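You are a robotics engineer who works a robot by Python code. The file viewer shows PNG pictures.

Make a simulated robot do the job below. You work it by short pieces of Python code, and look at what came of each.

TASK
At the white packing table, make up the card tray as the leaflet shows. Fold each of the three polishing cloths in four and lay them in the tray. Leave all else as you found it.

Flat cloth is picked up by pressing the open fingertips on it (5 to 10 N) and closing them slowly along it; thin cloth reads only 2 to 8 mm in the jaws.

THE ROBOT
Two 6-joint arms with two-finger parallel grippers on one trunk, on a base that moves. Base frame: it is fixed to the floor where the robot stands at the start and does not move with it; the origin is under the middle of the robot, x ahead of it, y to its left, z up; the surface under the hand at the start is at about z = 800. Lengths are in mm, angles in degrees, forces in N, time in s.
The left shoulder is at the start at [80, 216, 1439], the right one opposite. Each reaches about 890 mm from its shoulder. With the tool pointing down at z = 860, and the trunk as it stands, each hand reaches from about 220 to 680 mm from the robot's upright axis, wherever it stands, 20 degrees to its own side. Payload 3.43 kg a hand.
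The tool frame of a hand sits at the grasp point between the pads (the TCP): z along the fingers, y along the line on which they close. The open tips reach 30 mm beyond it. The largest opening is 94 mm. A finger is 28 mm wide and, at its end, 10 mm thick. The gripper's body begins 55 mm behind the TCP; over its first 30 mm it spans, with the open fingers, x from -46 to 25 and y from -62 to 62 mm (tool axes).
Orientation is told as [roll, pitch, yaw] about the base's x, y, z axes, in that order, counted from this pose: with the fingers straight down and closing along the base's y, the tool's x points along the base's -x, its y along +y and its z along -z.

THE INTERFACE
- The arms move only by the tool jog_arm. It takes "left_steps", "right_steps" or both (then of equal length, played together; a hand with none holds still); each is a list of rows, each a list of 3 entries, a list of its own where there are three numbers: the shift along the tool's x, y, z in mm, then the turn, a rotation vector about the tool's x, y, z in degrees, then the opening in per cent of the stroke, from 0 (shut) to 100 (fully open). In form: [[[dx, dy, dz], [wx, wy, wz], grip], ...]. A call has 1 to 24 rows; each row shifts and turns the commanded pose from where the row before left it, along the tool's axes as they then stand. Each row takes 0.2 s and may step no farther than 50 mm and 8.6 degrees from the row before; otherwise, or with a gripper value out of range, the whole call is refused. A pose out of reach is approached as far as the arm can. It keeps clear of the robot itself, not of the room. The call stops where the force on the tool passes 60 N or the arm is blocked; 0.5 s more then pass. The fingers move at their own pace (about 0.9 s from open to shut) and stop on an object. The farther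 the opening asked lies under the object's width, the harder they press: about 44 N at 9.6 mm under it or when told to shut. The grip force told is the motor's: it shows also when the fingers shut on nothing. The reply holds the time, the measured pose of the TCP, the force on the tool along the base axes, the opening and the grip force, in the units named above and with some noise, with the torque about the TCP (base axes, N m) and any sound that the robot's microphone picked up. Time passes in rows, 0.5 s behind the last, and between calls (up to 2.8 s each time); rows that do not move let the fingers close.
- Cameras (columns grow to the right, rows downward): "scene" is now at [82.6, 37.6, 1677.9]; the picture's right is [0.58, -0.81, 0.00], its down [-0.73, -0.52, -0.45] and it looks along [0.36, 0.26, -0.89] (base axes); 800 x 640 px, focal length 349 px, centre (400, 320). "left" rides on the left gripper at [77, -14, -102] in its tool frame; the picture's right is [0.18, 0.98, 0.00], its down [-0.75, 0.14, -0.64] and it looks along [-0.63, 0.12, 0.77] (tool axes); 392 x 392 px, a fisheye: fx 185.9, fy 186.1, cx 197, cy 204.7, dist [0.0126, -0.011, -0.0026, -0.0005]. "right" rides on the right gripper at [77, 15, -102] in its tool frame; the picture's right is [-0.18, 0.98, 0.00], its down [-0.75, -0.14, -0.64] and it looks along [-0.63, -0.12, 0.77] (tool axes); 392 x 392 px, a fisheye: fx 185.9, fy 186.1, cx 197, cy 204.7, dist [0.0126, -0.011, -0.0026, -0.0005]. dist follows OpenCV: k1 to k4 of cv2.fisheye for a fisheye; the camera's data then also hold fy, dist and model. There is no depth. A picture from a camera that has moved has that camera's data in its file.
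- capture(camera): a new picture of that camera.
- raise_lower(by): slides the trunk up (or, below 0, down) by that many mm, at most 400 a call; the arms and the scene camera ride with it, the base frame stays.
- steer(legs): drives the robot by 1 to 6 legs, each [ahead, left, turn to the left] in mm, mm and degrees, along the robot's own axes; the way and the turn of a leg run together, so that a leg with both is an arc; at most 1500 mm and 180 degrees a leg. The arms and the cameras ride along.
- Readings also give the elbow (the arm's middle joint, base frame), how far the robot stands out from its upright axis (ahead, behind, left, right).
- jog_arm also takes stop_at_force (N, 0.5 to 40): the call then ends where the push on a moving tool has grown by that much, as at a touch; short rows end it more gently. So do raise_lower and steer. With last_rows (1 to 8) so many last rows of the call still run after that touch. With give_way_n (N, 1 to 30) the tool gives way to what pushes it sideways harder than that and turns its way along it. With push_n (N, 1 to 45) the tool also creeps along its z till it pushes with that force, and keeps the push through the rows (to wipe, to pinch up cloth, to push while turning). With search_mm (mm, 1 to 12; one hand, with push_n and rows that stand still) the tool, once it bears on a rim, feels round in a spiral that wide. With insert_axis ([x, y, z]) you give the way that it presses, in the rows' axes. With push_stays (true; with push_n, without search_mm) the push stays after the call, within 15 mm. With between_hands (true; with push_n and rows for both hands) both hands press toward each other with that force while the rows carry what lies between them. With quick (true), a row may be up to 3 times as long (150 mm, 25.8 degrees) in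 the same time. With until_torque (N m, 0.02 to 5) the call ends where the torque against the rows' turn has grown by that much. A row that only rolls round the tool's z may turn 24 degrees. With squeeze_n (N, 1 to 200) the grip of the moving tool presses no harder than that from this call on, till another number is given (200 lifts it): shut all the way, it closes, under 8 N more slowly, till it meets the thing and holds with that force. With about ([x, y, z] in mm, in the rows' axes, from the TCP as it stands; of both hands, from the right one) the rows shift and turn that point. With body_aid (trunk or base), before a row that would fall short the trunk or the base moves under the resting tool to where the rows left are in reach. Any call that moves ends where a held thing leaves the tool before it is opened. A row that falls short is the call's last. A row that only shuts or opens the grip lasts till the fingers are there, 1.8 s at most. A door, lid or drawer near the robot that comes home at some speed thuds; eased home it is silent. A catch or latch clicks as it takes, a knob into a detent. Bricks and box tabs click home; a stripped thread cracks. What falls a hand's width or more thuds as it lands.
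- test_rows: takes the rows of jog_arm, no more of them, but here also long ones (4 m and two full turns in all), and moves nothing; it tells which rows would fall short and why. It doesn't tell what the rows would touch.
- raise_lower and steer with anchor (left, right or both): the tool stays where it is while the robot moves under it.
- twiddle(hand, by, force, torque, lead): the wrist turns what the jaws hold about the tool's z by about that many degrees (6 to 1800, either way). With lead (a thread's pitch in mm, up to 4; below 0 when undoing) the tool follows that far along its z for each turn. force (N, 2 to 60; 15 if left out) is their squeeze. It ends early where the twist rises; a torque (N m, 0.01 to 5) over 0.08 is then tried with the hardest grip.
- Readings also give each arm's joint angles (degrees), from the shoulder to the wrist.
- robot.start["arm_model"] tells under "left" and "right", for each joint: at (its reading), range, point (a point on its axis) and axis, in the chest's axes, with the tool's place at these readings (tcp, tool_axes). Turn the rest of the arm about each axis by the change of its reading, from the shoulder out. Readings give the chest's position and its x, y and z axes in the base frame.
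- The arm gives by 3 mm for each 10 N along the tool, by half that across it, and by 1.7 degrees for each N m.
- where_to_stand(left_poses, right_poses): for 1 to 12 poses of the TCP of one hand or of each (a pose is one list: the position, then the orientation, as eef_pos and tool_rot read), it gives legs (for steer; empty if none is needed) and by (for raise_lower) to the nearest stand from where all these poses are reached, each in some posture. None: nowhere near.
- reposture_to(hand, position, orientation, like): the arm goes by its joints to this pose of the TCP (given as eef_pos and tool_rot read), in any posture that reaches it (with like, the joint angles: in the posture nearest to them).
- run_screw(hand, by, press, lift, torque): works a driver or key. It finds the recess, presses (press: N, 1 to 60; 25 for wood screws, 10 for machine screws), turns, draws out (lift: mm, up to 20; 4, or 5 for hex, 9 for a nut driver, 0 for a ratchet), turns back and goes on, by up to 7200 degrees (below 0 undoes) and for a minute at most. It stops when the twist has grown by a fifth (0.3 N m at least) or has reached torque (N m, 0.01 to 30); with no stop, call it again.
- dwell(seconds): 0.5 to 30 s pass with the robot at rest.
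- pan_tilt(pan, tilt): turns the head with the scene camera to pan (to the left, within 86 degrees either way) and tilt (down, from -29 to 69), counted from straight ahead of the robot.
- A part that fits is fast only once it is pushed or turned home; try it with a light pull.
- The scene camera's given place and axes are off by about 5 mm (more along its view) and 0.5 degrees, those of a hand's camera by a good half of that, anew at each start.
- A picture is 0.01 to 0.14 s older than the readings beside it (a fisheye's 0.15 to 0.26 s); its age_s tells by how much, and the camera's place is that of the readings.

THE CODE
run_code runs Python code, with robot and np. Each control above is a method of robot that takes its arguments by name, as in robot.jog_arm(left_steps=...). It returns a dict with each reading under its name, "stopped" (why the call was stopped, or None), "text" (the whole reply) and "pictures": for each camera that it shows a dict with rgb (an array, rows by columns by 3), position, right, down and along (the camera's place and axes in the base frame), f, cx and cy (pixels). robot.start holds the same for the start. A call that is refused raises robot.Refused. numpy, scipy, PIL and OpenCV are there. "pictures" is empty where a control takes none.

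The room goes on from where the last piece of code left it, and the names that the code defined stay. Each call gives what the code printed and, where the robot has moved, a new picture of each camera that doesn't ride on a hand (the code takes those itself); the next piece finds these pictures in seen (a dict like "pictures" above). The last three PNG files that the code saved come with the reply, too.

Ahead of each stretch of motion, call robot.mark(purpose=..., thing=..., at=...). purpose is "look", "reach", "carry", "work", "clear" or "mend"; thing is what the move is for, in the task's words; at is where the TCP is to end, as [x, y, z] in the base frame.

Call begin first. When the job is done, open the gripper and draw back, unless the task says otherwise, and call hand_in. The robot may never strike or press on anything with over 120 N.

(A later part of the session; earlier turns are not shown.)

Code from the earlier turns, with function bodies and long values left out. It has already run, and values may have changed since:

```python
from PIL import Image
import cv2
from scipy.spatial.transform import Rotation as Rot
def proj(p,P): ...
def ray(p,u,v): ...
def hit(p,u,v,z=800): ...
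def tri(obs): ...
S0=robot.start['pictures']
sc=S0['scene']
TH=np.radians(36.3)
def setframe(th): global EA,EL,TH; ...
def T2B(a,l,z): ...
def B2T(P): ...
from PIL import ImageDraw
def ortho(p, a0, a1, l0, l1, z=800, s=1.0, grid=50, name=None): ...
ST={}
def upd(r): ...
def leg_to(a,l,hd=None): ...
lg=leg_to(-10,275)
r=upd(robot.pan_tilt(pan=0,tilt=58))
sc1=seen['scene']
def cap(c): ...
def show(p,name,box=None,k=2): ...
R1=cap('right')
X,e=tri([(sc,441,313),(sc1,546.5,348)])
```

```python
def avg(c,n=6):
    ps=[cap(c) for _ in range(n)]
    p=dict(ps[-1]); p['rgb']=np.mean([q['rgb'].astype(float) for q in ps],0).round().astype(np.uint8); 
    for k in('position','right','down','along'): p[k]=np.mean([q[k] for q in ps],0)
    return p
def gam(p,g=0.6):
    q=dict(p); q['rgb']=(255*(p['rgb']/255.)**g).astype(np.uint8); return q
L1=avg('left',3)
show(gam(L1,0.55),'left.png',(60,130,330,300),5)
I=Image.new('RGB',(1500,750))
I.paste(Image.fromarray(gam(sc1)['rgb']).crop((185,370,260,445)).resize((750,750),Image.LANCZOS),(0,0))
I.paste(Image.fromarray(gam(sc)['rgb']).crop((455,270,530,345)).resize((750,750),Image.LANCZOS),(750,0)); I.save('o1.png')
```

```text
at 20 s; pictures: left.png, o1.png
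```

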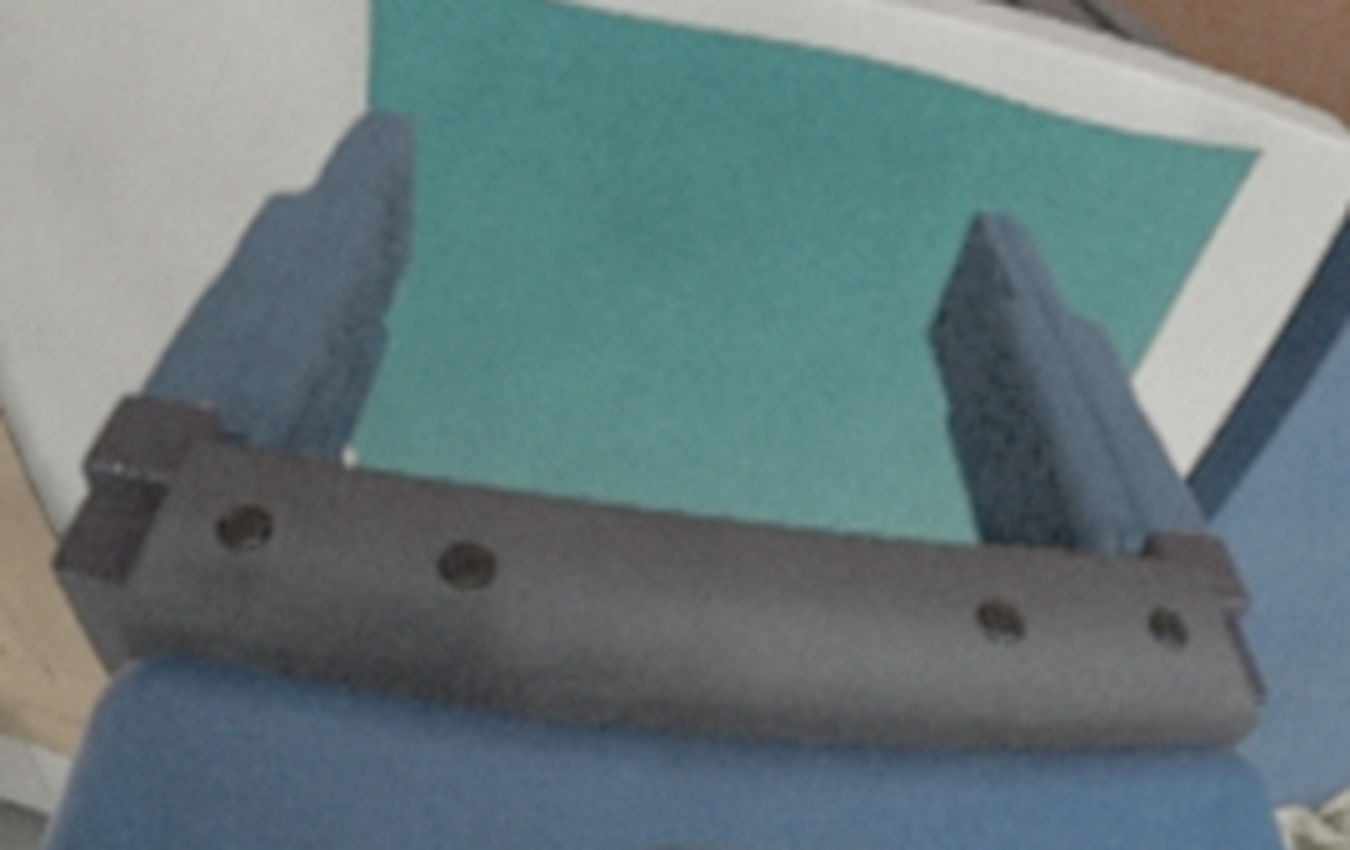

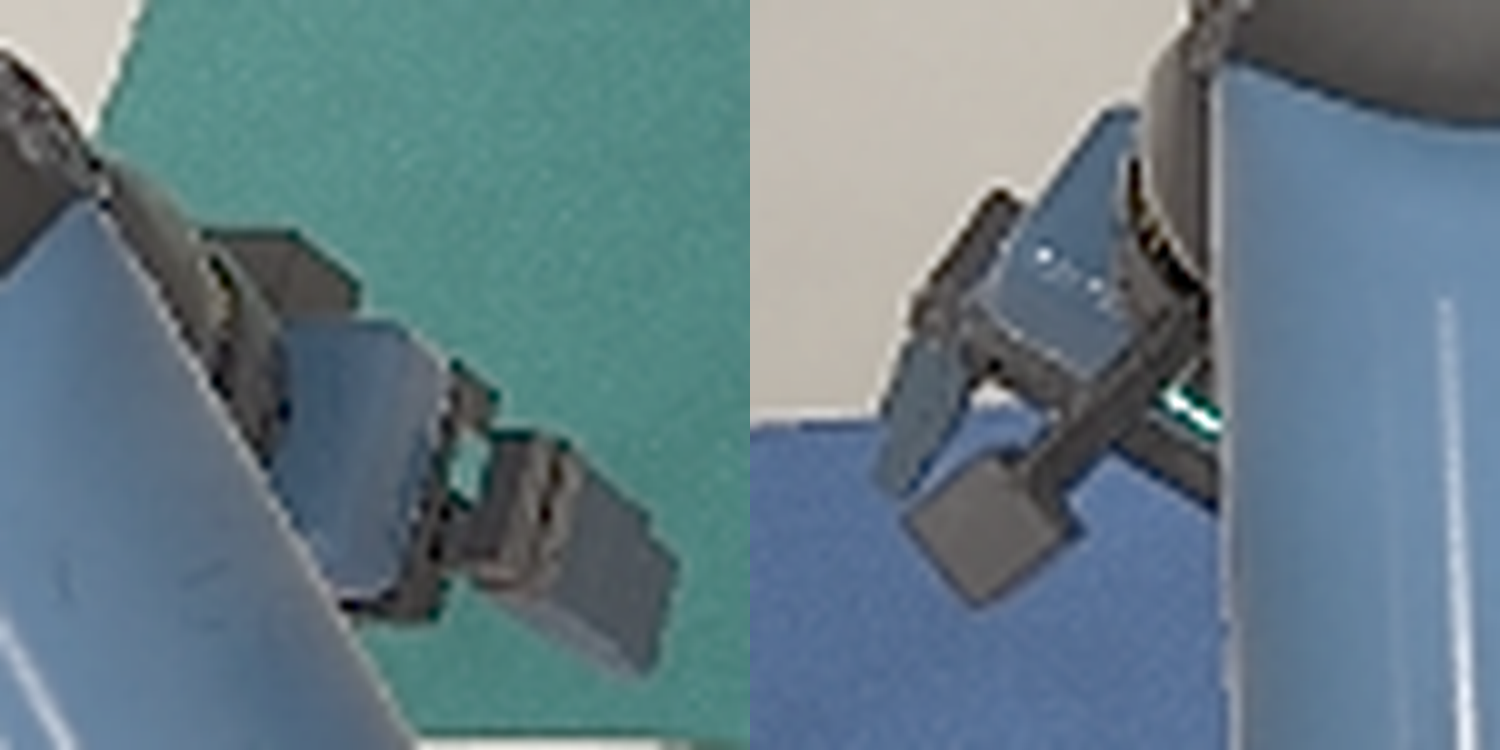

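```python
R0=np.diag([-1.,1,-1])
def rpy2R(rpy): return Rot.from_euler('xyz',rpy,degrees=True).as_matrix()@R0
def R2rpy(R): return Rot.from_matrix(R@R0.T).as_euler('xyz',degrees=True)
def meas(h): return np.array(ST[h+'_eef_pos'],float), rpy2R(ST[h+'_tool_rot'])
def planeview(p,O,U,V,u0,u1,v0,v1,s,grid=10):
    us=np.arange(u0,u1,1/s); vs=np.arange(v0,v1,1/s); UU,VV=np.meshgrid(us,vs)
    P=O+UU[...,None]*U+VV[...,None]*V
    uv=proj(p,P).astype(np.float32)
    I=Image.fromarray(cv2.remap(p['rgb'],uv[...,0],uv[...,1],cv2.INTER_CUBIC)); d=ImageDraw.Draw(I,'RGBA')
    for u in np.arange(np.ceil(u0/grid)*grid,u1,grid):
        d.line([((u-u0)*s,0),((u-u0)*s,I.height)],fill=(255,255,0,60)); d.text(((u-u0)*s+1,1),str(int(u)),fill=(255,0,0,255))
    for v in np.arange(np.ceil(v0/grid)*grid,v1,grid):
        d.line([(0,(v-v0)*s),(I.width,(v-v0)*s)],fill=(255,255,0,60)); d.text((1,(v-v0)*s),str(int(v)),fill=(255,0,0,255))
    return I
P,R=meas('left')
planeview(gam(L1,.55),P+14*R[:,0],R[:,1],R[:,2],-90,90,-60,45,7).save('o1.png')
planeview(gam(L1,.55),P+47*R[:,1],R[:,0],R[:,2],-40,40,-60,45,7).save('o2.png')
print(ST['left_tool_rot'],R.round(3))
```

```text
[0.1, 0.0, 36.4] [[-0.805 -0.593 -0.001]
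 [-0.593  0.805  0.001]
 [ 0.     0.002 -1.   ]]
at 20 s; pictures: o1.png, o2.png
```

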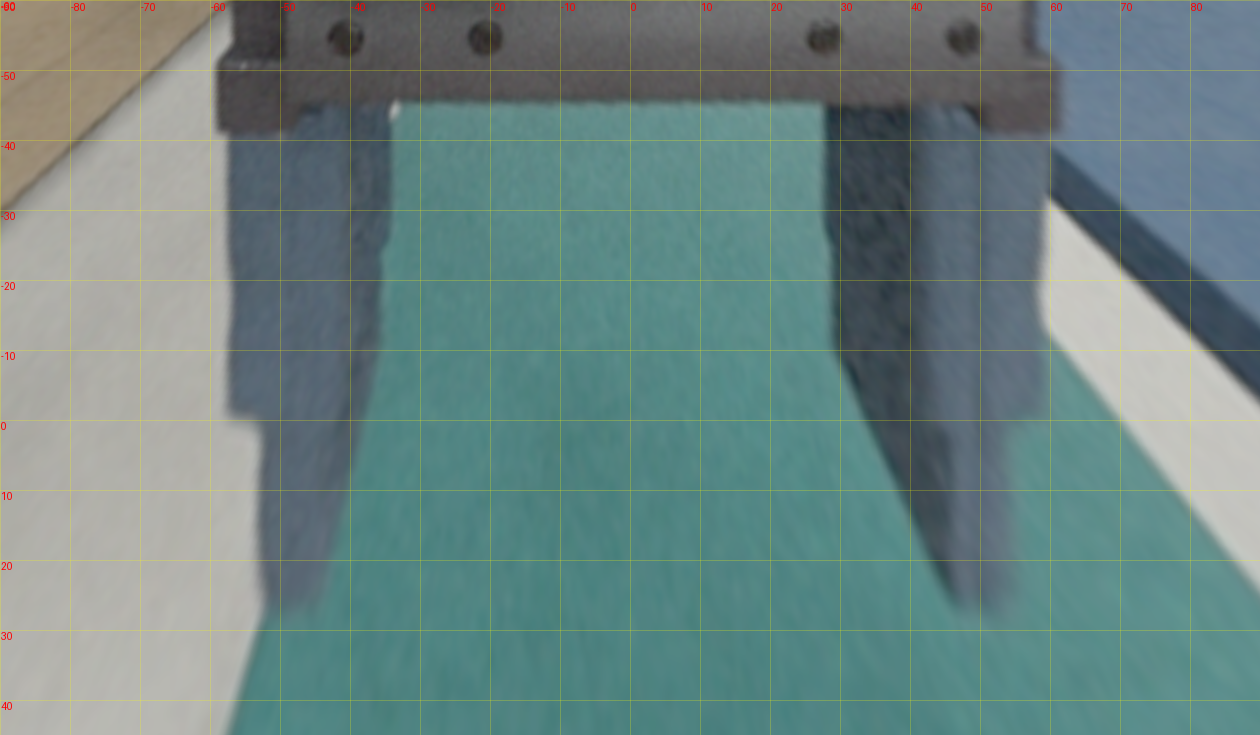

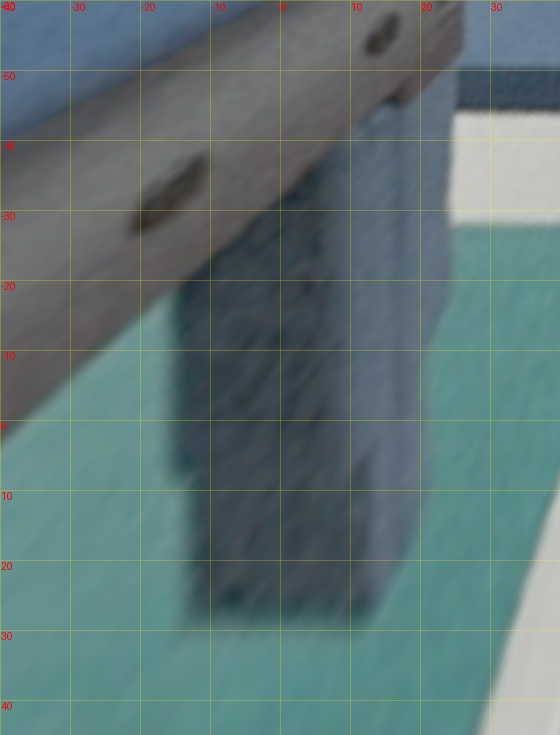

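```python
from scipy.interpolate import PchipInterpolator
from scipy.spatial.transform import Slerp
def RT(): return Rot.from_euler('z',TH).as_matrix()
def ori(yaw=0,la=0,ll=0):
    # table-frame orientation; la/ll: degrees by which the finger TIPS point toward +a / +l
    v=np.array([ll,-la,0.],float)
    return Rot.from_rotvec(v,degrees=True).as_matrix()@Rot.from_euler('z',yaw,degrees=True).as_matrix()@R0
def measT(h):
    P,R=meas(h); return B2T(P),RT().T@R
CMD={}; GR={'left':100,'right':100}
def sync(*hs):
    for h in hs or('left','right'): CMD[h]=measT(h)
sync()
def rows_from(h,poses,start=None):
    P,R=start or CMD[h]; out=[]
    for Q,S,g in poses:
        d=R.T@(np.asarray(Q,float)-P); w=Rot.from_matrix(R.T@S).as_rotvec(degrees=True)
        out.append([[round(float(x),3) for x in d],[round(float(x),3) for x in w],float(g)]); P,R=np.asarray(Q,float),S
    return out
def spline(h,wps,n=None,v=42,w=7.5,ease=True,start=None,g0=None):
    # smooth path through waypoints (P,R,grip); returns one pose a row
    P0,Rs=start or CMD[h]; pts=[(P0,Rs,GR[h] if g0 is None else g0)]+[(np.asarray(a,float),b,c) for a,b,c in wps]
    t=[0]
    for A,B in zip(pts,pts[1:]):
        t.append(t[-1]+max(np.linalg.norm(B[0]-A[0])/v,np.degrees(Rot.from_matrix(A[1].T@B[1]).magnitude())/w,0.3))
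    t=np.array(t); T=t[-1]
    fp=PchipInterpolator(t,np.array([p[0] for p in pts])); fr=Slerp(t,Rot.from_matrix([p[1] for p in pts]))
    def build(n):
        wgt=np.ones(n)
        if ease and n>=4: wgt[0]=wgt[-1]=0.45; 
        if ease and n>=7: wgt[1]=wgt[-2]=0.85
        ts=np.minimum(np.cumsum(wgt)/wgt.sum()*T,T)
        return [(fp(x),fr(x).as_matrix(),pts[min(np.searchsorted(t,x-1e-9),len(pts)-1)][2]) for x in ts]
    if n: return build(n)
    n=max(1,int(np.ceil(T+(1.2 if ease and T>2 else 0))))
    while True:
        ps=build(n); rs=rows_from(h,ps,(P0,Rs))
        if max(np.linalg.norm(r[0]) for r in rs)<49.5 and max(np.linalg.norm(r[1]) for r in rs)<8.5: return ps
        n+=1
def both(wl,wr,**k):
    n=max(len(spline('left',wl,**k)),len(spline('right',wr,**k)))
    return spline('left',wl,n=n,**k),spline('right',wr,n=n,**k)
def rep(hs=('left','right')):
    for h in hs:
        P,R=measT(h); F=RT().T@np.array(ST[h+'_ft_force'])
        print(h,'P',P.round(1),'cmd-meas',(CMD[h][0]-P).round(1),'z',R[:,2].round(2),'F',F.round(1),'w',ST[h+'_grip_width'],'gf',ST[h+'_finger_force'],'J',ST[h+'_joint angles'])
def extra(r):
    known=('time_s','left_','right_','trunk travel','robot x','stands out','chest','head pan')
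    return [l for l in r['text'].split('\n') if not l.startswith(known)]
def run(left=None,right=None,quiet=False,**kw):
    n=len(left or right); r=None
    for i in range(0,n,24):
        a={}
        for h,ps in(('left',left),('right',right)):
            if ps: a[h+'_steps']=rows_from(h,ps[i:i+24])
        r=upd(robot.jog_arm(**a,**kw))
        for h,ps in(('left',left),('right',right)):
            if ps:
                q=ps[i:i+24][-1]; GR[h]=q[2]
                if r['stopped'] or 'push_n' in kw or 'give_way_n' in kw: sync(h)
                else: CMD[h]=(np.asarray(q[0],float),q[1])
        e=extra(r)
        if e or r['stopped']: print('>>',r['stopped'],e)
        if r['stopped']: break
    if not quiet: rep([h for h,ps in(('left',left),('right',right)) if ps])
    return r
def test(left=None,right=None):
    n=len(left or right); k=int(np.ceil(n/24)); a={}
    for h,ps in(('left',left),('right',right)):
        if ps: a[h+'_steps']=rows_from(h,ps[::-1][::k][::-1])
    r=robot.test_rows(**a); print('TEST',extra(r))
def mark(p,t,P): robot.mark(purpose=p,thing=t,at=[float(x) for x in T2B(*P).round()])
# blank pose: centre, angle of long axis from +a
def bpt(c,ang,u,v):
    t=np.radians(ang); return np.array([c[0]+u*np.cos(t)-v*np.sin(t),c[1]+u*np.sin(t)+v*np.cos(t)])
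c0=np.array([537.,275.]); c1=np.array([412.,235.])
def bpath(s):
    f=1-(1-s)**2.2; q=np.clip((s-0.12)/0.88,0,1); q=q*q*(3-2*q)*0.5+0.5*q
    return c0+(c1-c0)*f, 2+88*q
for s in np.linspace(0,1,11):
    c,an=bpath(s); pts=[bpt(c,an,u,v) for u,v in[(268,83),(268,-83),(212,148),(212,-148),(-268,83),(-268,-83),(-212,148),(-212,-148)]]
    print(round(s,1),c.round(),round(an),[p.round().tolist() for p in pts[:4]],min(p[0] for p in pts).round())
UL=(106,32); UR=(-106,-32)
pl=bpt(c0,2,*UL); pr=bpt(c0,2,*UR); print(pl,pr)
wl=[([470,500,935],ori(1),20),([*pl,880],ori(2),20),([*pl,848],ori(2),20)]
wr=[([445,255,905],ori(2),20),([*pr,848],ori(2),20)]
aL,aR=both(wl,wr); print(len(aL))
dL=[(np.array([*bpt(*bpath(s),*UL),830]),ori(bpath(s)[1]),20) for s in np.linspace(0,1,12)]
dR=[(np.array([*bpt(*bpath(s),*UR),830]),ori(bpath(s)[1]),20) for s in np.linspace(0,1,12)]
test(aL+dL,aR+dR)
```

```text
0.0 [537. 275.] 2 [[802.0, 367.0], [808.0, 201.0], [744.0, 430.0], [754.0, 134.0]] 266.0
0.1 [511. 267.] 2 [[776.0, 359.0], [782.0, 193.0], [718.0, 422.0], [728.0, 126.0]] 240.0
0.2 [489. 259.] 7 [[744.0, 375.0], [765.0, 210.0], [681.0, 432.0], [717.0, 139.0]] 212.0
0.3 [469. 253.] 16 [[704.0, 406.0], [750.0, 246.0], [633.0, 453.0], [713.0, 168.0]] 189.0
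0.4 [453. 248.] 27 [[655.0, 442.0], [729.0, 293.0], [576.0, 475.0], [708.0, 210.0]] 176.0
0.5 [439. 244.] 39 [[597.0, 476.0], [701.0, 346.0], [513.0, 492.0], [697.0, 260.0]] 178.0
0.6 [429. 240.] 51 [[533.0, 501.0], [662.0, 396.0], [447.0, 498.0], [677.0, 312.0]] 180.0
0.7 [421. 238.] 63 [[468.0, 514.0], [616.0, 439.0], [385.0, 494.0], [649.0, 360.0]] 193.0
0.8 [416. 236.] 74 [[409.0, 517.0], [568.0, 471.0], [331.0, 480.0], [616.0, 400.0]] 216.0
0.9 [413. 235.] 83 [[361.0, 511.0], [526.0, 492.0], [290.0, 463.0], [584.0, 429.0]] 241.0
1.0 [412. 235.] 90 [[329.0, 503.0], [495.0, 503.0], [264.0, 447.0], [560.0, 447.0]] 264.0
[641.81864377 310.67985312] [432.18135623 239.32014688]
16
TEST ['left hand would fall short: row 7, 8, 9, 10 (row 7: the arm is stretched; short by 8.0 mm and 0.0 degrees; the last pose is in reach with the trunk moved by 50.0 mm; with body_aid the robot looks for a place from which the rows are in reach)']
at 23 s; pictures: scene
```

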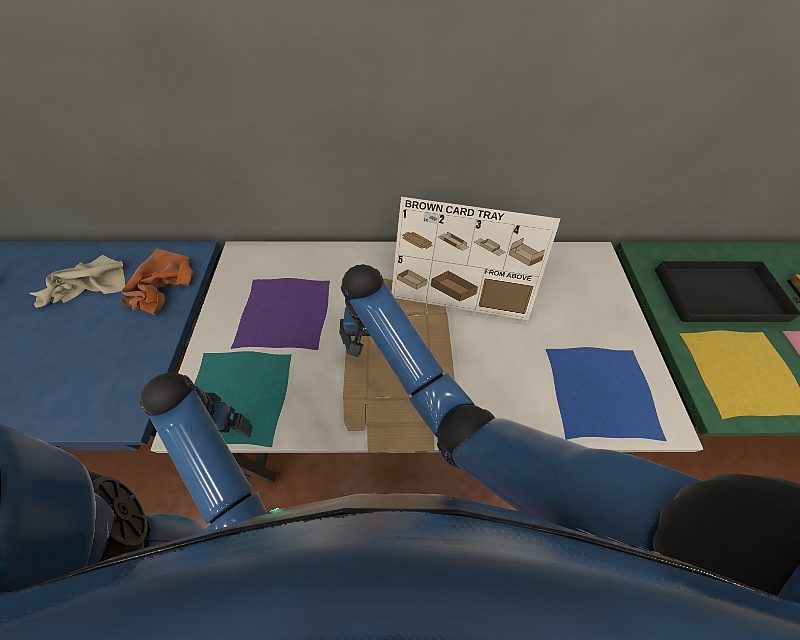

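```python
from scipy.optimize import least_squares
AM=robot.start['arm_model']
def fk(h,q,pts=False):
    m=AM[h]; R=np.eye(3); t=np.zeros(3); out=[]
    for i in range(7):
        p=np.array(m['point'][i]); out.append(R@p+t)
        if i==2: continue
        ax=np.array(m['axis'][i]); ax=ax/np.linalg.norm(ax)
        Ri=Rot.from_rotvec(ax*np.radians(q[i]-m['at'][i])).as_matrix()
        t=t+R@(p-Ri@p); R=R@Ri
    U,_,Vt=np.linalg.svd(np.array(m['tool_axes']).T)
    res=(R@np.array(m['tcp'])+t,R@(U@Vt))
    return res+(np.array(out),) if pts else res
def chestT():
    return B2T(ST['chest position']), RT().T@np.array(ST['chest axes']).T
def ik(h,P,R,q0=None,chest=None):
    C,CR=chestT()
    if chest is not None: C=np.array(chest,float)
    Pc=CR.T@(np.asarray(P,float)-C); Rc=CR.T@R
    idx=[0,1,3,4,5,6]; rg=np.array(AM[h]['range'])[idx]
    q0=np.array(ST[h+'_joint angles'] if q0 is None else q0,float)
    def f(x):
        q=np.zeros(7); q[idx]=x; p,r=fk(h,q)
        return np.r_[p-Pc,200*Rot.from_matrix(r.T@Rc).as_rotvec()]
    s=least_squares(f,np.clip(q0[idx],rg[:,0]+.1,rg[:,1]-.1),bounds=(rg[:,0],rg[:,1]),xtol=1e-5,ftol=1e-6)
    q=np.zeros(7); q[idx]=s.x
    return q,np.linalg.norm(s.fun)
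print(chestT()[0], fk('left',ST['left_joint angles'])[0])
C=chestT()[0]
for dz in(0,-40,-80,-120):
    print('dz',dz)
    for P in([642,310,830],[642,310,870],[520,345,830],[520,345,930],[310,345,830],[310,345,930],[412,400,950]):
        q,e=ik('left',P,ori(0),chest=C+[0,0,dz]); print('  ',P,q.round(),round(e,1))
```

```text
[  -9.96327847  271.73434285 1439.2       ] [ 303.18265984  390.72764053 -525.4377142 ]
dz 0
   [642, 310, 830] [-17.  49.   0.  12.   0. -56.  17.] 30.6
   [642, 310, 870] [-17.  53.   0.  12.   0. -62.  17.] 13.6
   [520, 345, 830] [-18.  21.   0.  62.   0. -82.  18.] 0.0
   [520, 345, 930] [ -18.   19.    0.   82.    0. -101.   18.] 0.0
   [310, 345, 830] [-31. -12.   0. 101.   0. -89.  31.] 0.0
   [310, 345, 930] [ -31.  -11.    0.  118.    0. -107.   31.] 0.0
   [412, 400, 950] [ -15.    1.    0.  110.    0. -111.   14.] 0.0
dz -40
   [642, 310, 830] [-17.  53.   0.  12.   0. -62.  17.] 13.6
   [642, 310, 870] [-17.  52.   0.  21.   0. -73.  17.] 0.0
   [520, 345, 830] [-18.  19.   0.  71.   0. -90.  18.] 0.0
   [520, 345, 930] [ -18.   20.    0.   88.    0. -108.   18.] 0.0
   [310, 345, 830] [-31. -12.   0. 108.   0. -96.  31.] 0.0
   [310, 345, 930] [ -31.  -10.    0.  124.    0. -115.   31.] 0.0
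   [412, 400, 950] [ -15.    2.    0.  115.    0. -115.   14.] 8.8
dz -80
   [642, 310, 830] [-17.  52.   0.  21.   0. -73.  17.] 0.0
   [642, 310, 870] [-17.  46.   0.  40.   0. -86.  17.] 0.0
   [520, 345, 830] [-18.  19.   0.  79.   0. -98.  18.] 0.0
   [520, 345, 930] [ -18.   22.    0.   93.    0. -115.   18.] 0.0
   [310, 345, 830] [ -31.  -12.    0.  115.    0. -103.   31.] 0.0
   [310, 345, 930] [ -31.  -11.    0.  131.    0. -115.   31.] 20.6
   [412, 400, 950] [ -15.    1.    0.  122.    0. -115.   14.] 30.9
dz -120
   [642, 310, 830] [-17.  46.   0.  40.   0. -86.  17.] 0.0
   [642, 310, 870] [-17.  45.   0.  50.   0. -95.  17.] 0.0
   [520, 345, 830] [ -18.   20.    0.   85.    0. -105.   18.] 0.0
   [520, 345, 930] [ -18.   22.    0.   98.    0. -115.   18.] 21.7
   [310, 345, 830] [ -31.  -10.    0.  121.    0. -111.   31.] 0.0
   [310, 345, 930] [ -31.  -12.    0.  137.    0. -115.   31.] 41.8
   [412, 400, 950] [ -15.    0.    0.  127.    0. -115.   14.] 52.5
at 23 s; pictures: none, as the robot has not moved
```

```python
UL=(58,68); UR=(-112,-28)
pl=bpt(c0,2,*UL); pr=bpt(c0,2,*UR); print(pl,pr)
for z in(828,850): print(ik('left',[*pl,z],ori(2)))
wl=[([450,500,925],ori(1),20),([pl[0]-12,pl[1]+12,880],ori(2),20),([*pl,846],ori(2),20)]
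wr=[([440,262,905],ori(2),20),([*pr,846],ori(2),20)]
aL,aR=both(wl,wr)
dL=[(np.array([*bpt(*bpath(s),*UL),828]),ori(bpath(s)[1]),20) for s in np.linspace(0,1,8)]
dR=[(np.array([*bpt(*bpath(s),*UR),828]),ori(bpath(s)[1]),20) for s in np.linspace(0,1,8)]
t=robot.test_rows(left_steps=rows_from('left',aL+dL),right_steps=rows_from('right',aR+dR)); print(len(aL),extra(t))
```

```text
[592.59150219 344.98274705] [426.04541328 243.10831321]
(array([-1.54869785e+01,  4.02596625e+01,  0.00000000e+00,  2.76565400e+01,
        6.66107957e-03, -6.79205715e+01,  1.72304944e+01]), np.float64(6.151736732711833e-13))
(array([-1.54866514e+01,  3.62356750e+01,  0.00000000e+00,  3.95400605e+01,
        6.25457106e-03, -7.57801043e+01,  1.72311355e+01]), np.float64(2.5150375078284156e-13))
13 ['every row is in reach']
at 26 s; pictures: scene
```

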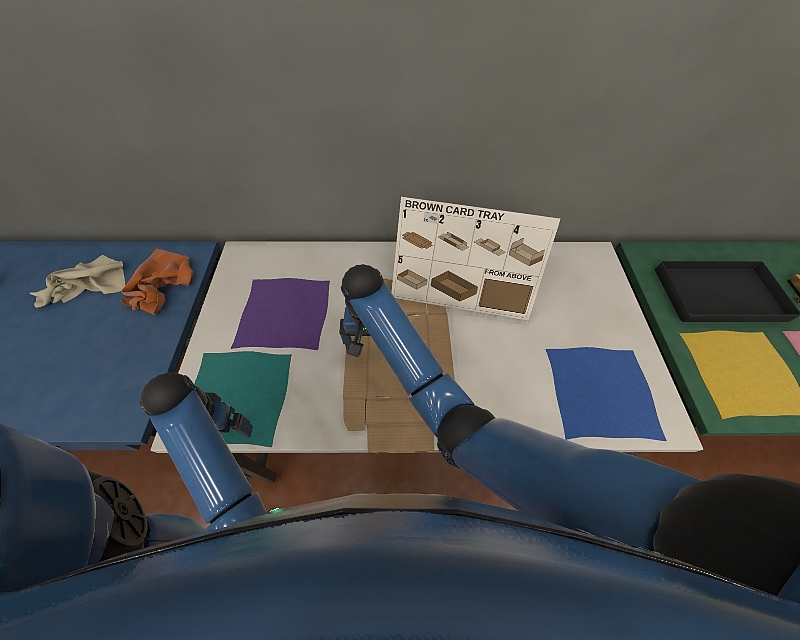

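```python
mark('reach','card tray blank',[*pl,832])
run(aL,aR)
L2=avg('left',2); R2=avg('right',2)
def pair(name,*ps,k=2,g=0.75):
    I=Image.new('RGB',(int(392*k)*len(ps),int(392*k)))
    for i,p in enumerate(ps): I.paste(Image.fromarray(gam(p,g)['rgb']).resize((int(392*k),)*2,Image.LANCZOS),(i*int(392*k),0))
    I.save(name)
pair('h.png',L2,R2)
```

```text
>> None ["left joints allow a turn about the tool's z of: [190.0, -150.0]", "right joints allow a turn about the tool's z of: [140.0, -190.0]"]
left P [592.2 344.6 846.7] cmd-meas [ 0.4  0.4 -0.7] z [-0. -0. -1.] F [-0.2  0.9  1.1] w 18.5 gf 0.2 J [-15.5, 36.7, 0.0, 38.0, 0.0, -74.9, 17.0]
right P [425.5 242.8 845.9] cmd-meas [0.5 0.3 0.1] z [ 0.  0. -1.] F [-0.3  0.3 -0.3] w 19.2 gf 0.1 J [-27.4, 7.2, 0.0, 83.4, 0.1, -90.5, 25.5]
at 32 s; pictures: scene, h.png
```

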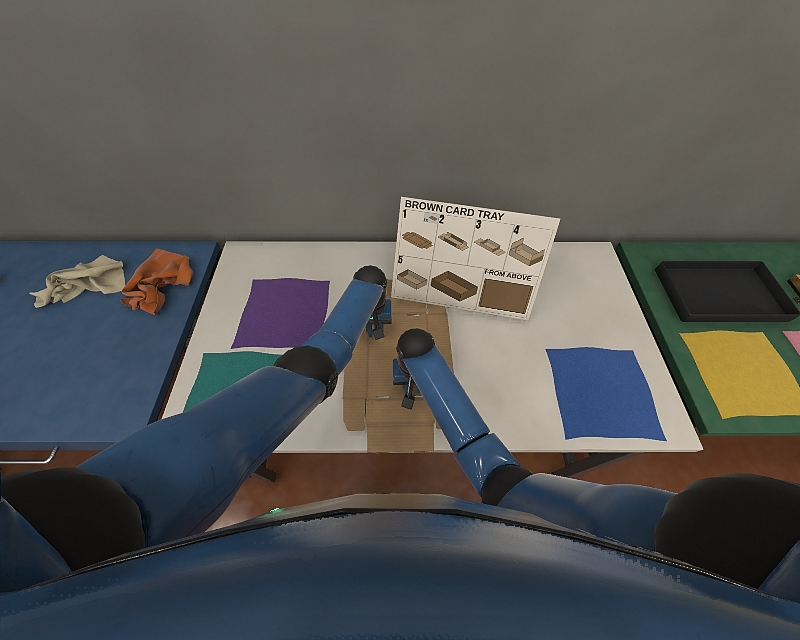

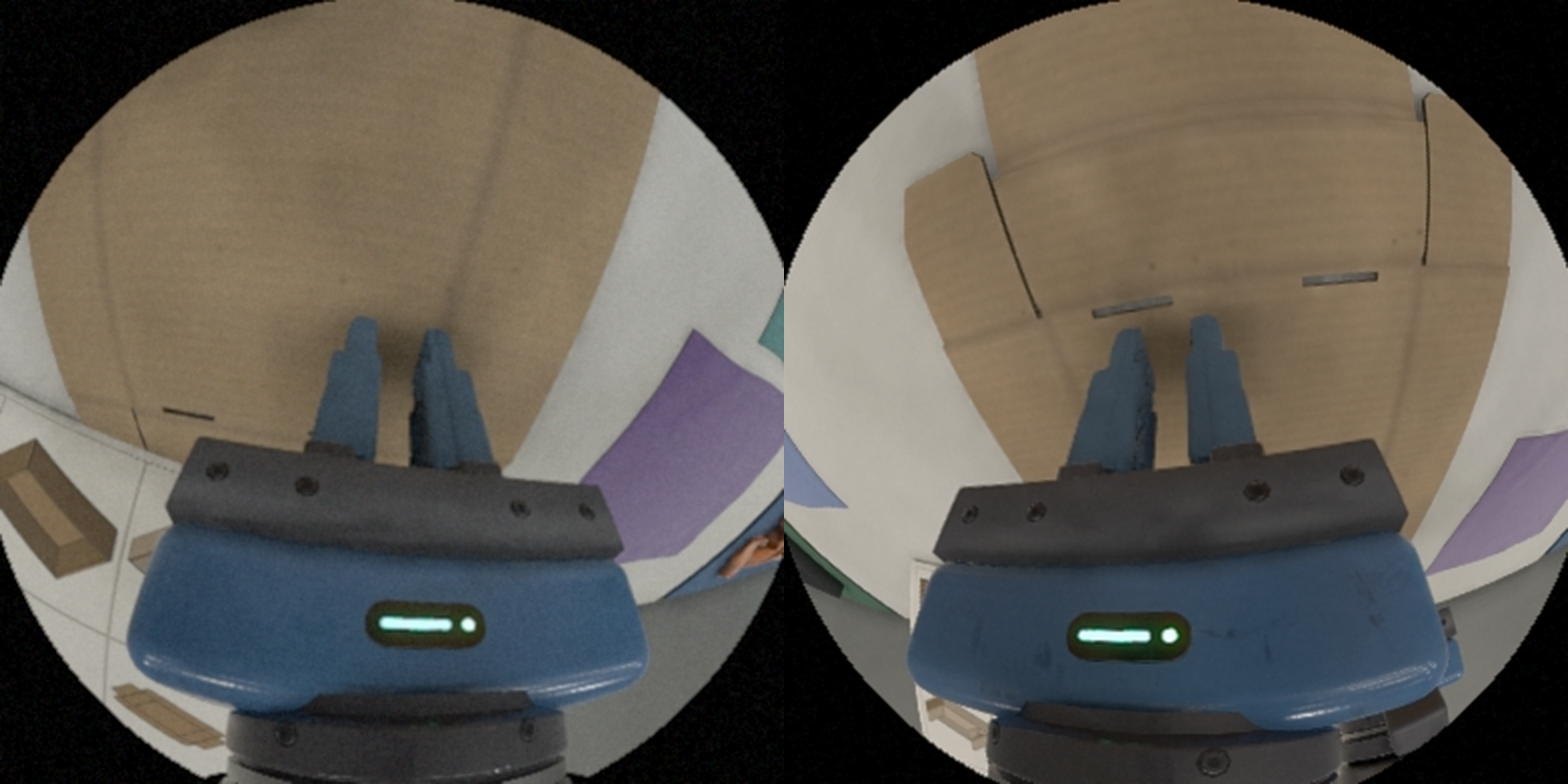

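```python
F=dict(sL1=((153.8,83.7),(259.5,141.5)),sL2=((178,77),(296.5,138)),sR1=((99.5,105),(155,157)),sR2=((117.8,96.7),(194.5,150.5)),nL=((239.7,63.3),(362.5,133)),nR=((61.7,123.3),(80,173.5)),eRi=((70,67.2),(95.5,76)),eRo=((53,78.3),(60.5,95.5)),cL=((195,69),(320.5,132)),cR=((85.8,108.5),(127.5,159)))
for n,(a,b) in F.items():
    X,e=tri([(R1,a[0]-.5,a[1]-.5),(R2,b[0]-.5,b[1]-.5)]); print(n,B2T(X).round(1),np.round(e,1))
ortho(gam(R2),280,520,100,440,z=802,s=4,grid=20,name='o1.png')
ortho(gam(L2),440,760,100,460,z=802,s=3,grid=20,name='o2.png')
```

```text
sL1 [408.  298.9 801.3] [0.1 0.1]
sL2 [406.5 333.7 801.9] [0.6 0.6]
sR1 [411.7 207.  797.7] [0.3 0.3]
sR2 [409.9 242.9 802.2] [0.5 0.5]
nL [399.  418.7 802.2] [0.9 0.9]
nR [412.2 119.1 795.4] [0. 0.]
eRi [326.6 172.7 793. ] [0.6 0.6]
eRo [329.1 137.8 800.8] [0.2 0.2]
cL [399.9 358.1 803.8] [0.6 0.6]
cR [407.9 181.4 798.7] [0.2 0.2]
at 32 s; pictures: o1.png, o2.png
```

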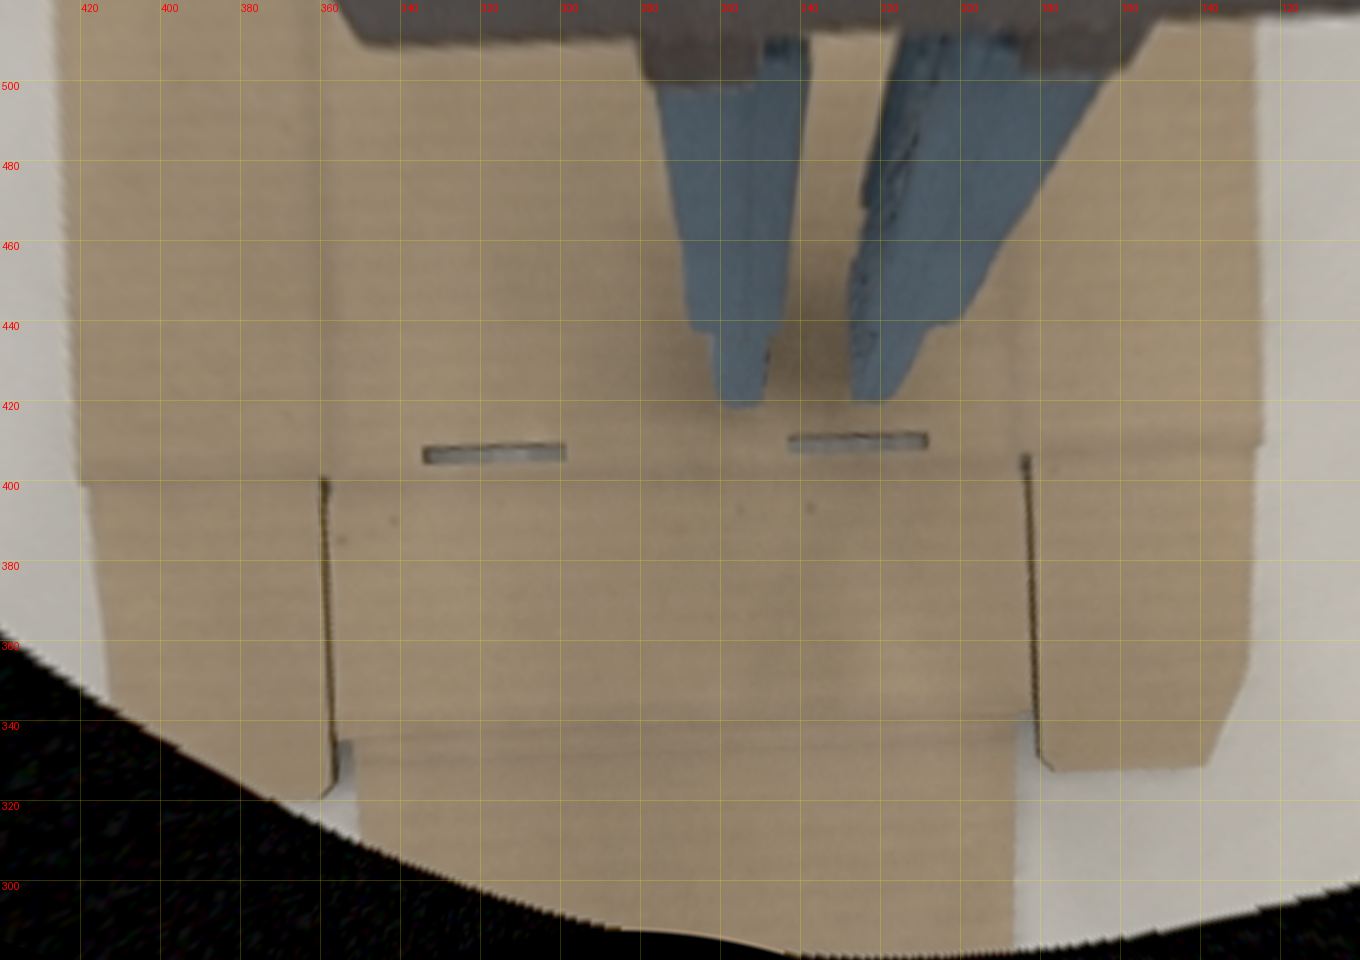

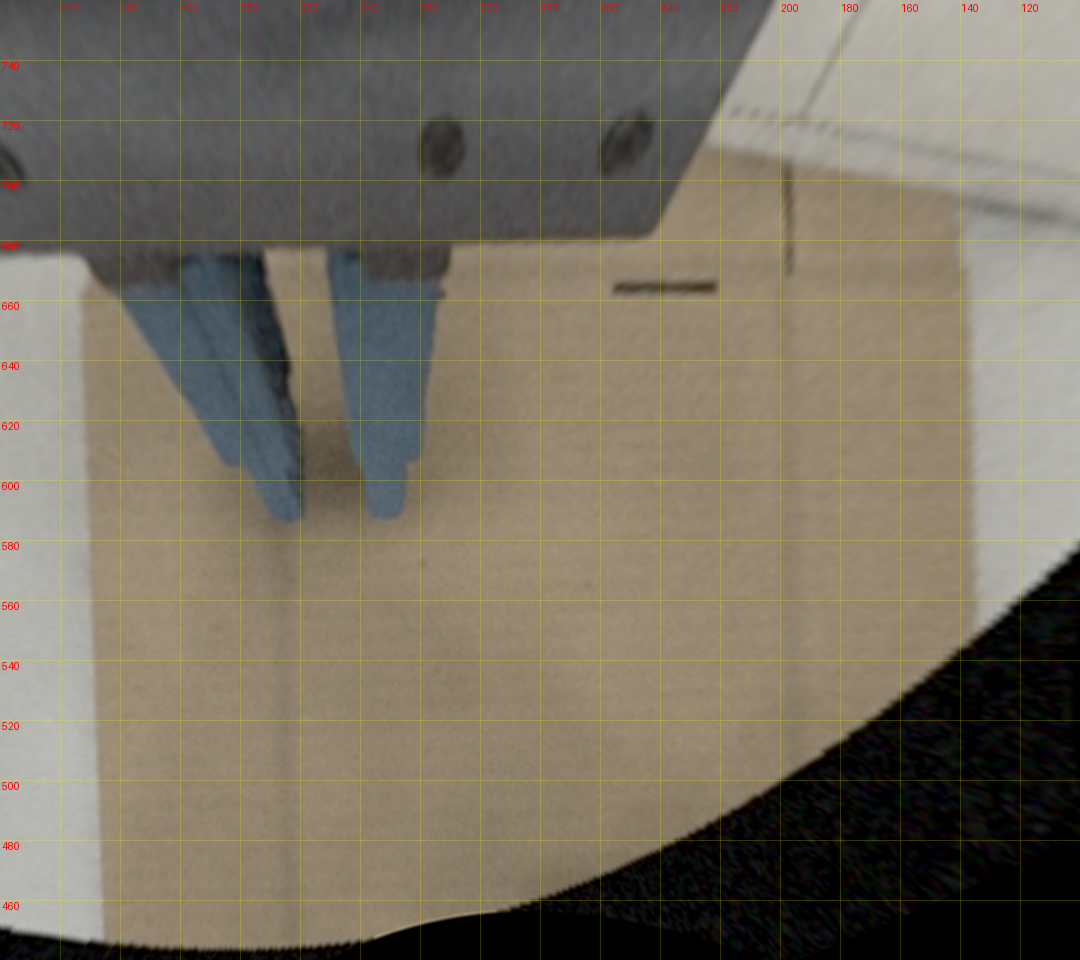

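```python
def hold(h,n,g=None): return [(CMD[h][0],CMD[h][1],GR[h] if g is None else g)]*n
def line(h,P,R=None,g=None,n=None,v=40,**k):
    return spline(h,[(P,CMD[h][1] if R is None else R,GR[h] if g is None else g)],n=n,v=v,**k)
a=line('left',[*pl,836],n=2); b=line('right',[*pr,836],n=2)
run(a+[a[-1]]*5,b+[b[-1]]*5,push_n=10)
```

```text
>> None ["left joints allow a turn about the tool's z of: [190.0, -150.0]", "right joints allow a turn about the tool's z of: [140.0, -190.0]"]
left P [592.2 344.4 833.1] cmd-meas [0. 0. 0.] z [ 0.  0. -1.] F [0.6 2.2 5.4] w 18.5 gf 0.1 J [-15.5, 39.9, 0.0, 29.1, 0.0, -69.1, 17.3]
right P [425.9 242.9 832.9] cmd-meas [0. 0. 0.] z [ 0.01  0.   -1.  ] F [-1.1 -1.8 13.4] w 19.2 gf 0.1 J [-27.4, 7.8, 0.0, 80.2, 0.0, -87.8, 25.5]
at 36 s; pictures: scene
```

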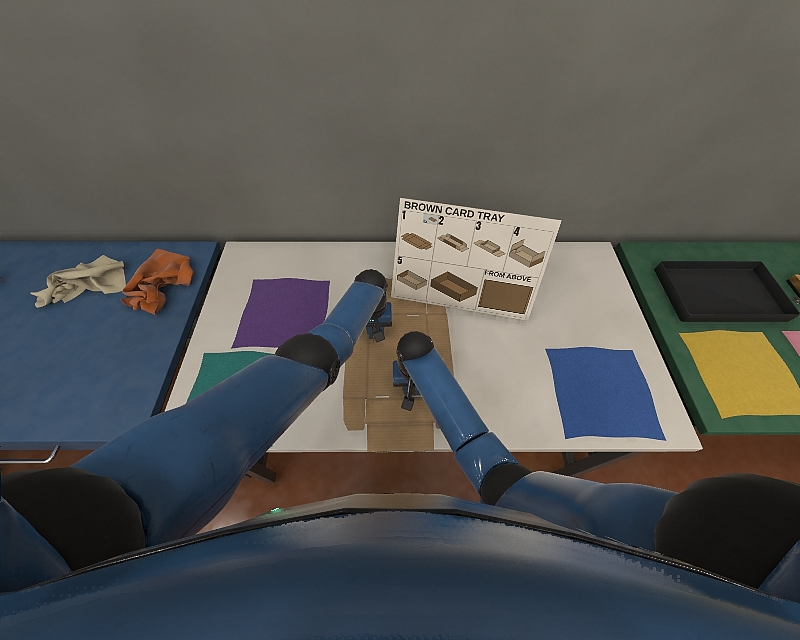

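```python
print(chestT()[0],ST['trunk travel left (down, up)'])
def drag(ss,z=833):
    return ([(np.array([*bpt(*bpath(s),*UL),z]),ori(bpath(s)[1]),20) for s in ss],[(np.array([*bpt(*bpath(s),*UR),z]),ori(bpath(s)[1]),20) for s in ss])
def leafcorners(p):
    return proj(p,np.array([T2B(879.8,274.2,1056.7),T2B(795.5,-138.8,1058.5),T2B(645.9,-108,803.3),T2B(723.4,301.4,805.7)])).round(1)
sc2=seen['scene']; print(leafcorners(sc2))
mark('carry','card tray blank',[*bpt(c1,90,*UL),833])
a,b=drag([0.015,0.045,0.08,0.12,0.16,0.20,0.24,0.27,0.29])
run(a,b,push_n=10)
L3=cap('left'); R3=cap('right'); pair('h.png',L3,R3)
print(chestT()[0])
```

```text
[ -12.94173856  271.56470942 1439.2       ] [-771.0, 69.0]
[[401.3 196.6]
 [560.2 218.2]
 [528.5 319.3]
 [392.  297. ]]
>> None ["left joints allow a turn about the tool's z of: [200.0, -130.0]", "right joints allow a turn about the tool's z of: [160.0, -180.0]"]
left P [512.4 333.9 833.1] cmd-meas [0. 0. 0.] z [ 0.01 -0.   -1.  ] F [ 4.8 -1.7 12.3] w 18.5 gf 0.1 J [-19.4, 19.6, 0.0, 63.9, 0.0, -82.9, 33.8]
right P [370.5 200.  833. ] cmd-meas [0. 0. 0.] z [-0.  0. -1.] F [-0.3  1.7  8.7] w 18.9 gf 0.2 J [-25.2, -3.4, 0.0, 93.3, 0.1, -89.9, 10.7]
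[ -11.226399    272.04179452 1439.3       ]
at 40 s; pictures: scene, h.png
```

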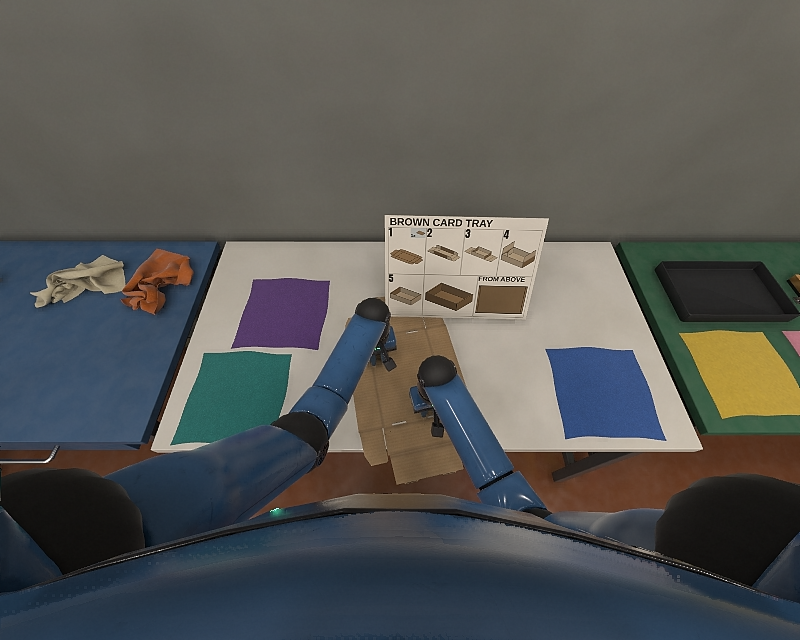

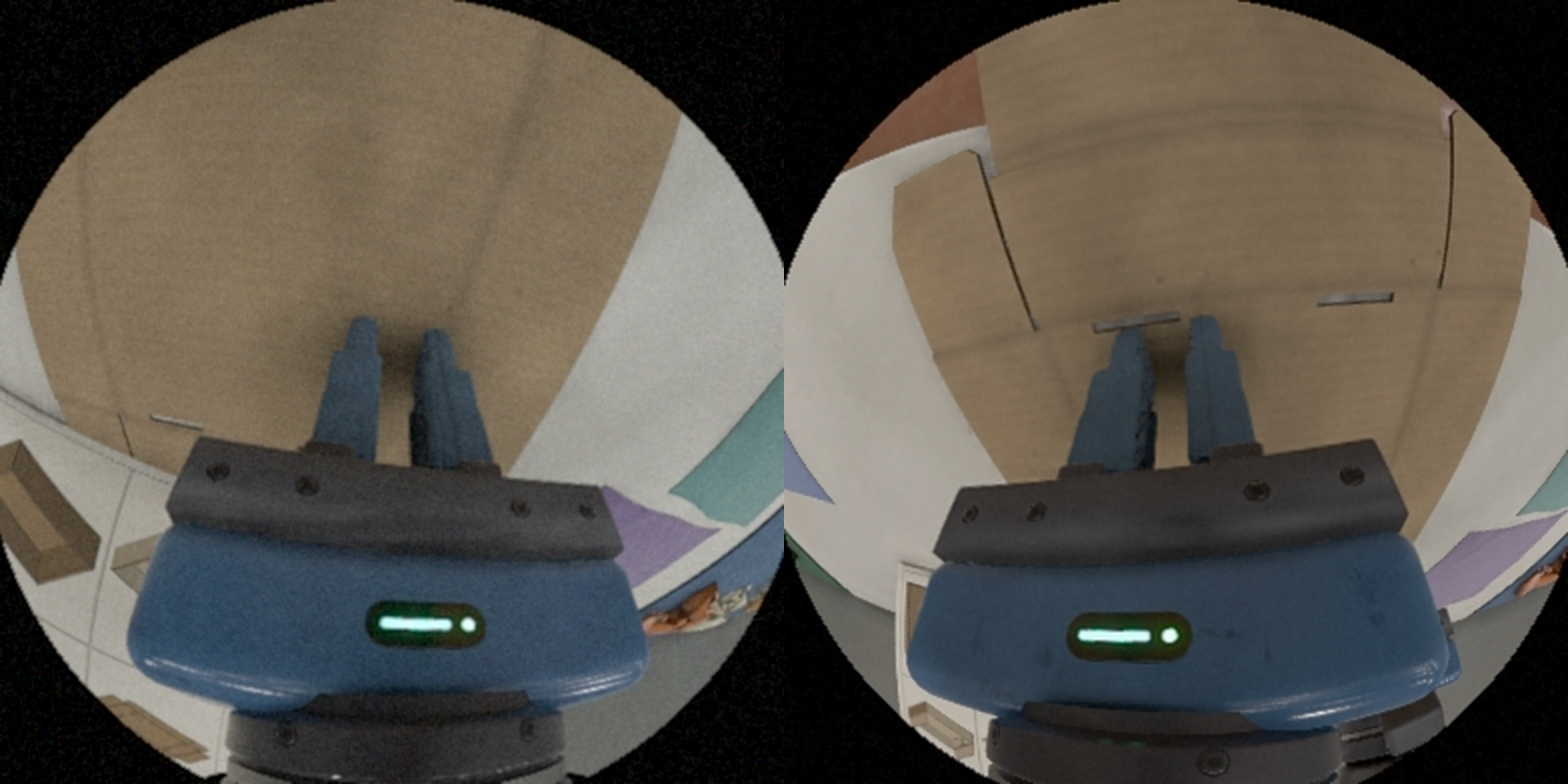

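```python
sc3=seen['scene']
ortho(sc3,150,950,-250,600,s=1.3,grid=50,name='o1.png')
show(gam(S0['right'],0.9),'right.png',(290,110,392,300),6)
ortho(S0['right'],550,950,-300,200,s=2,grid=50,name='o2.png')
```

```text
at 40 s; pictures: o1.png, right.png, o2.png
```

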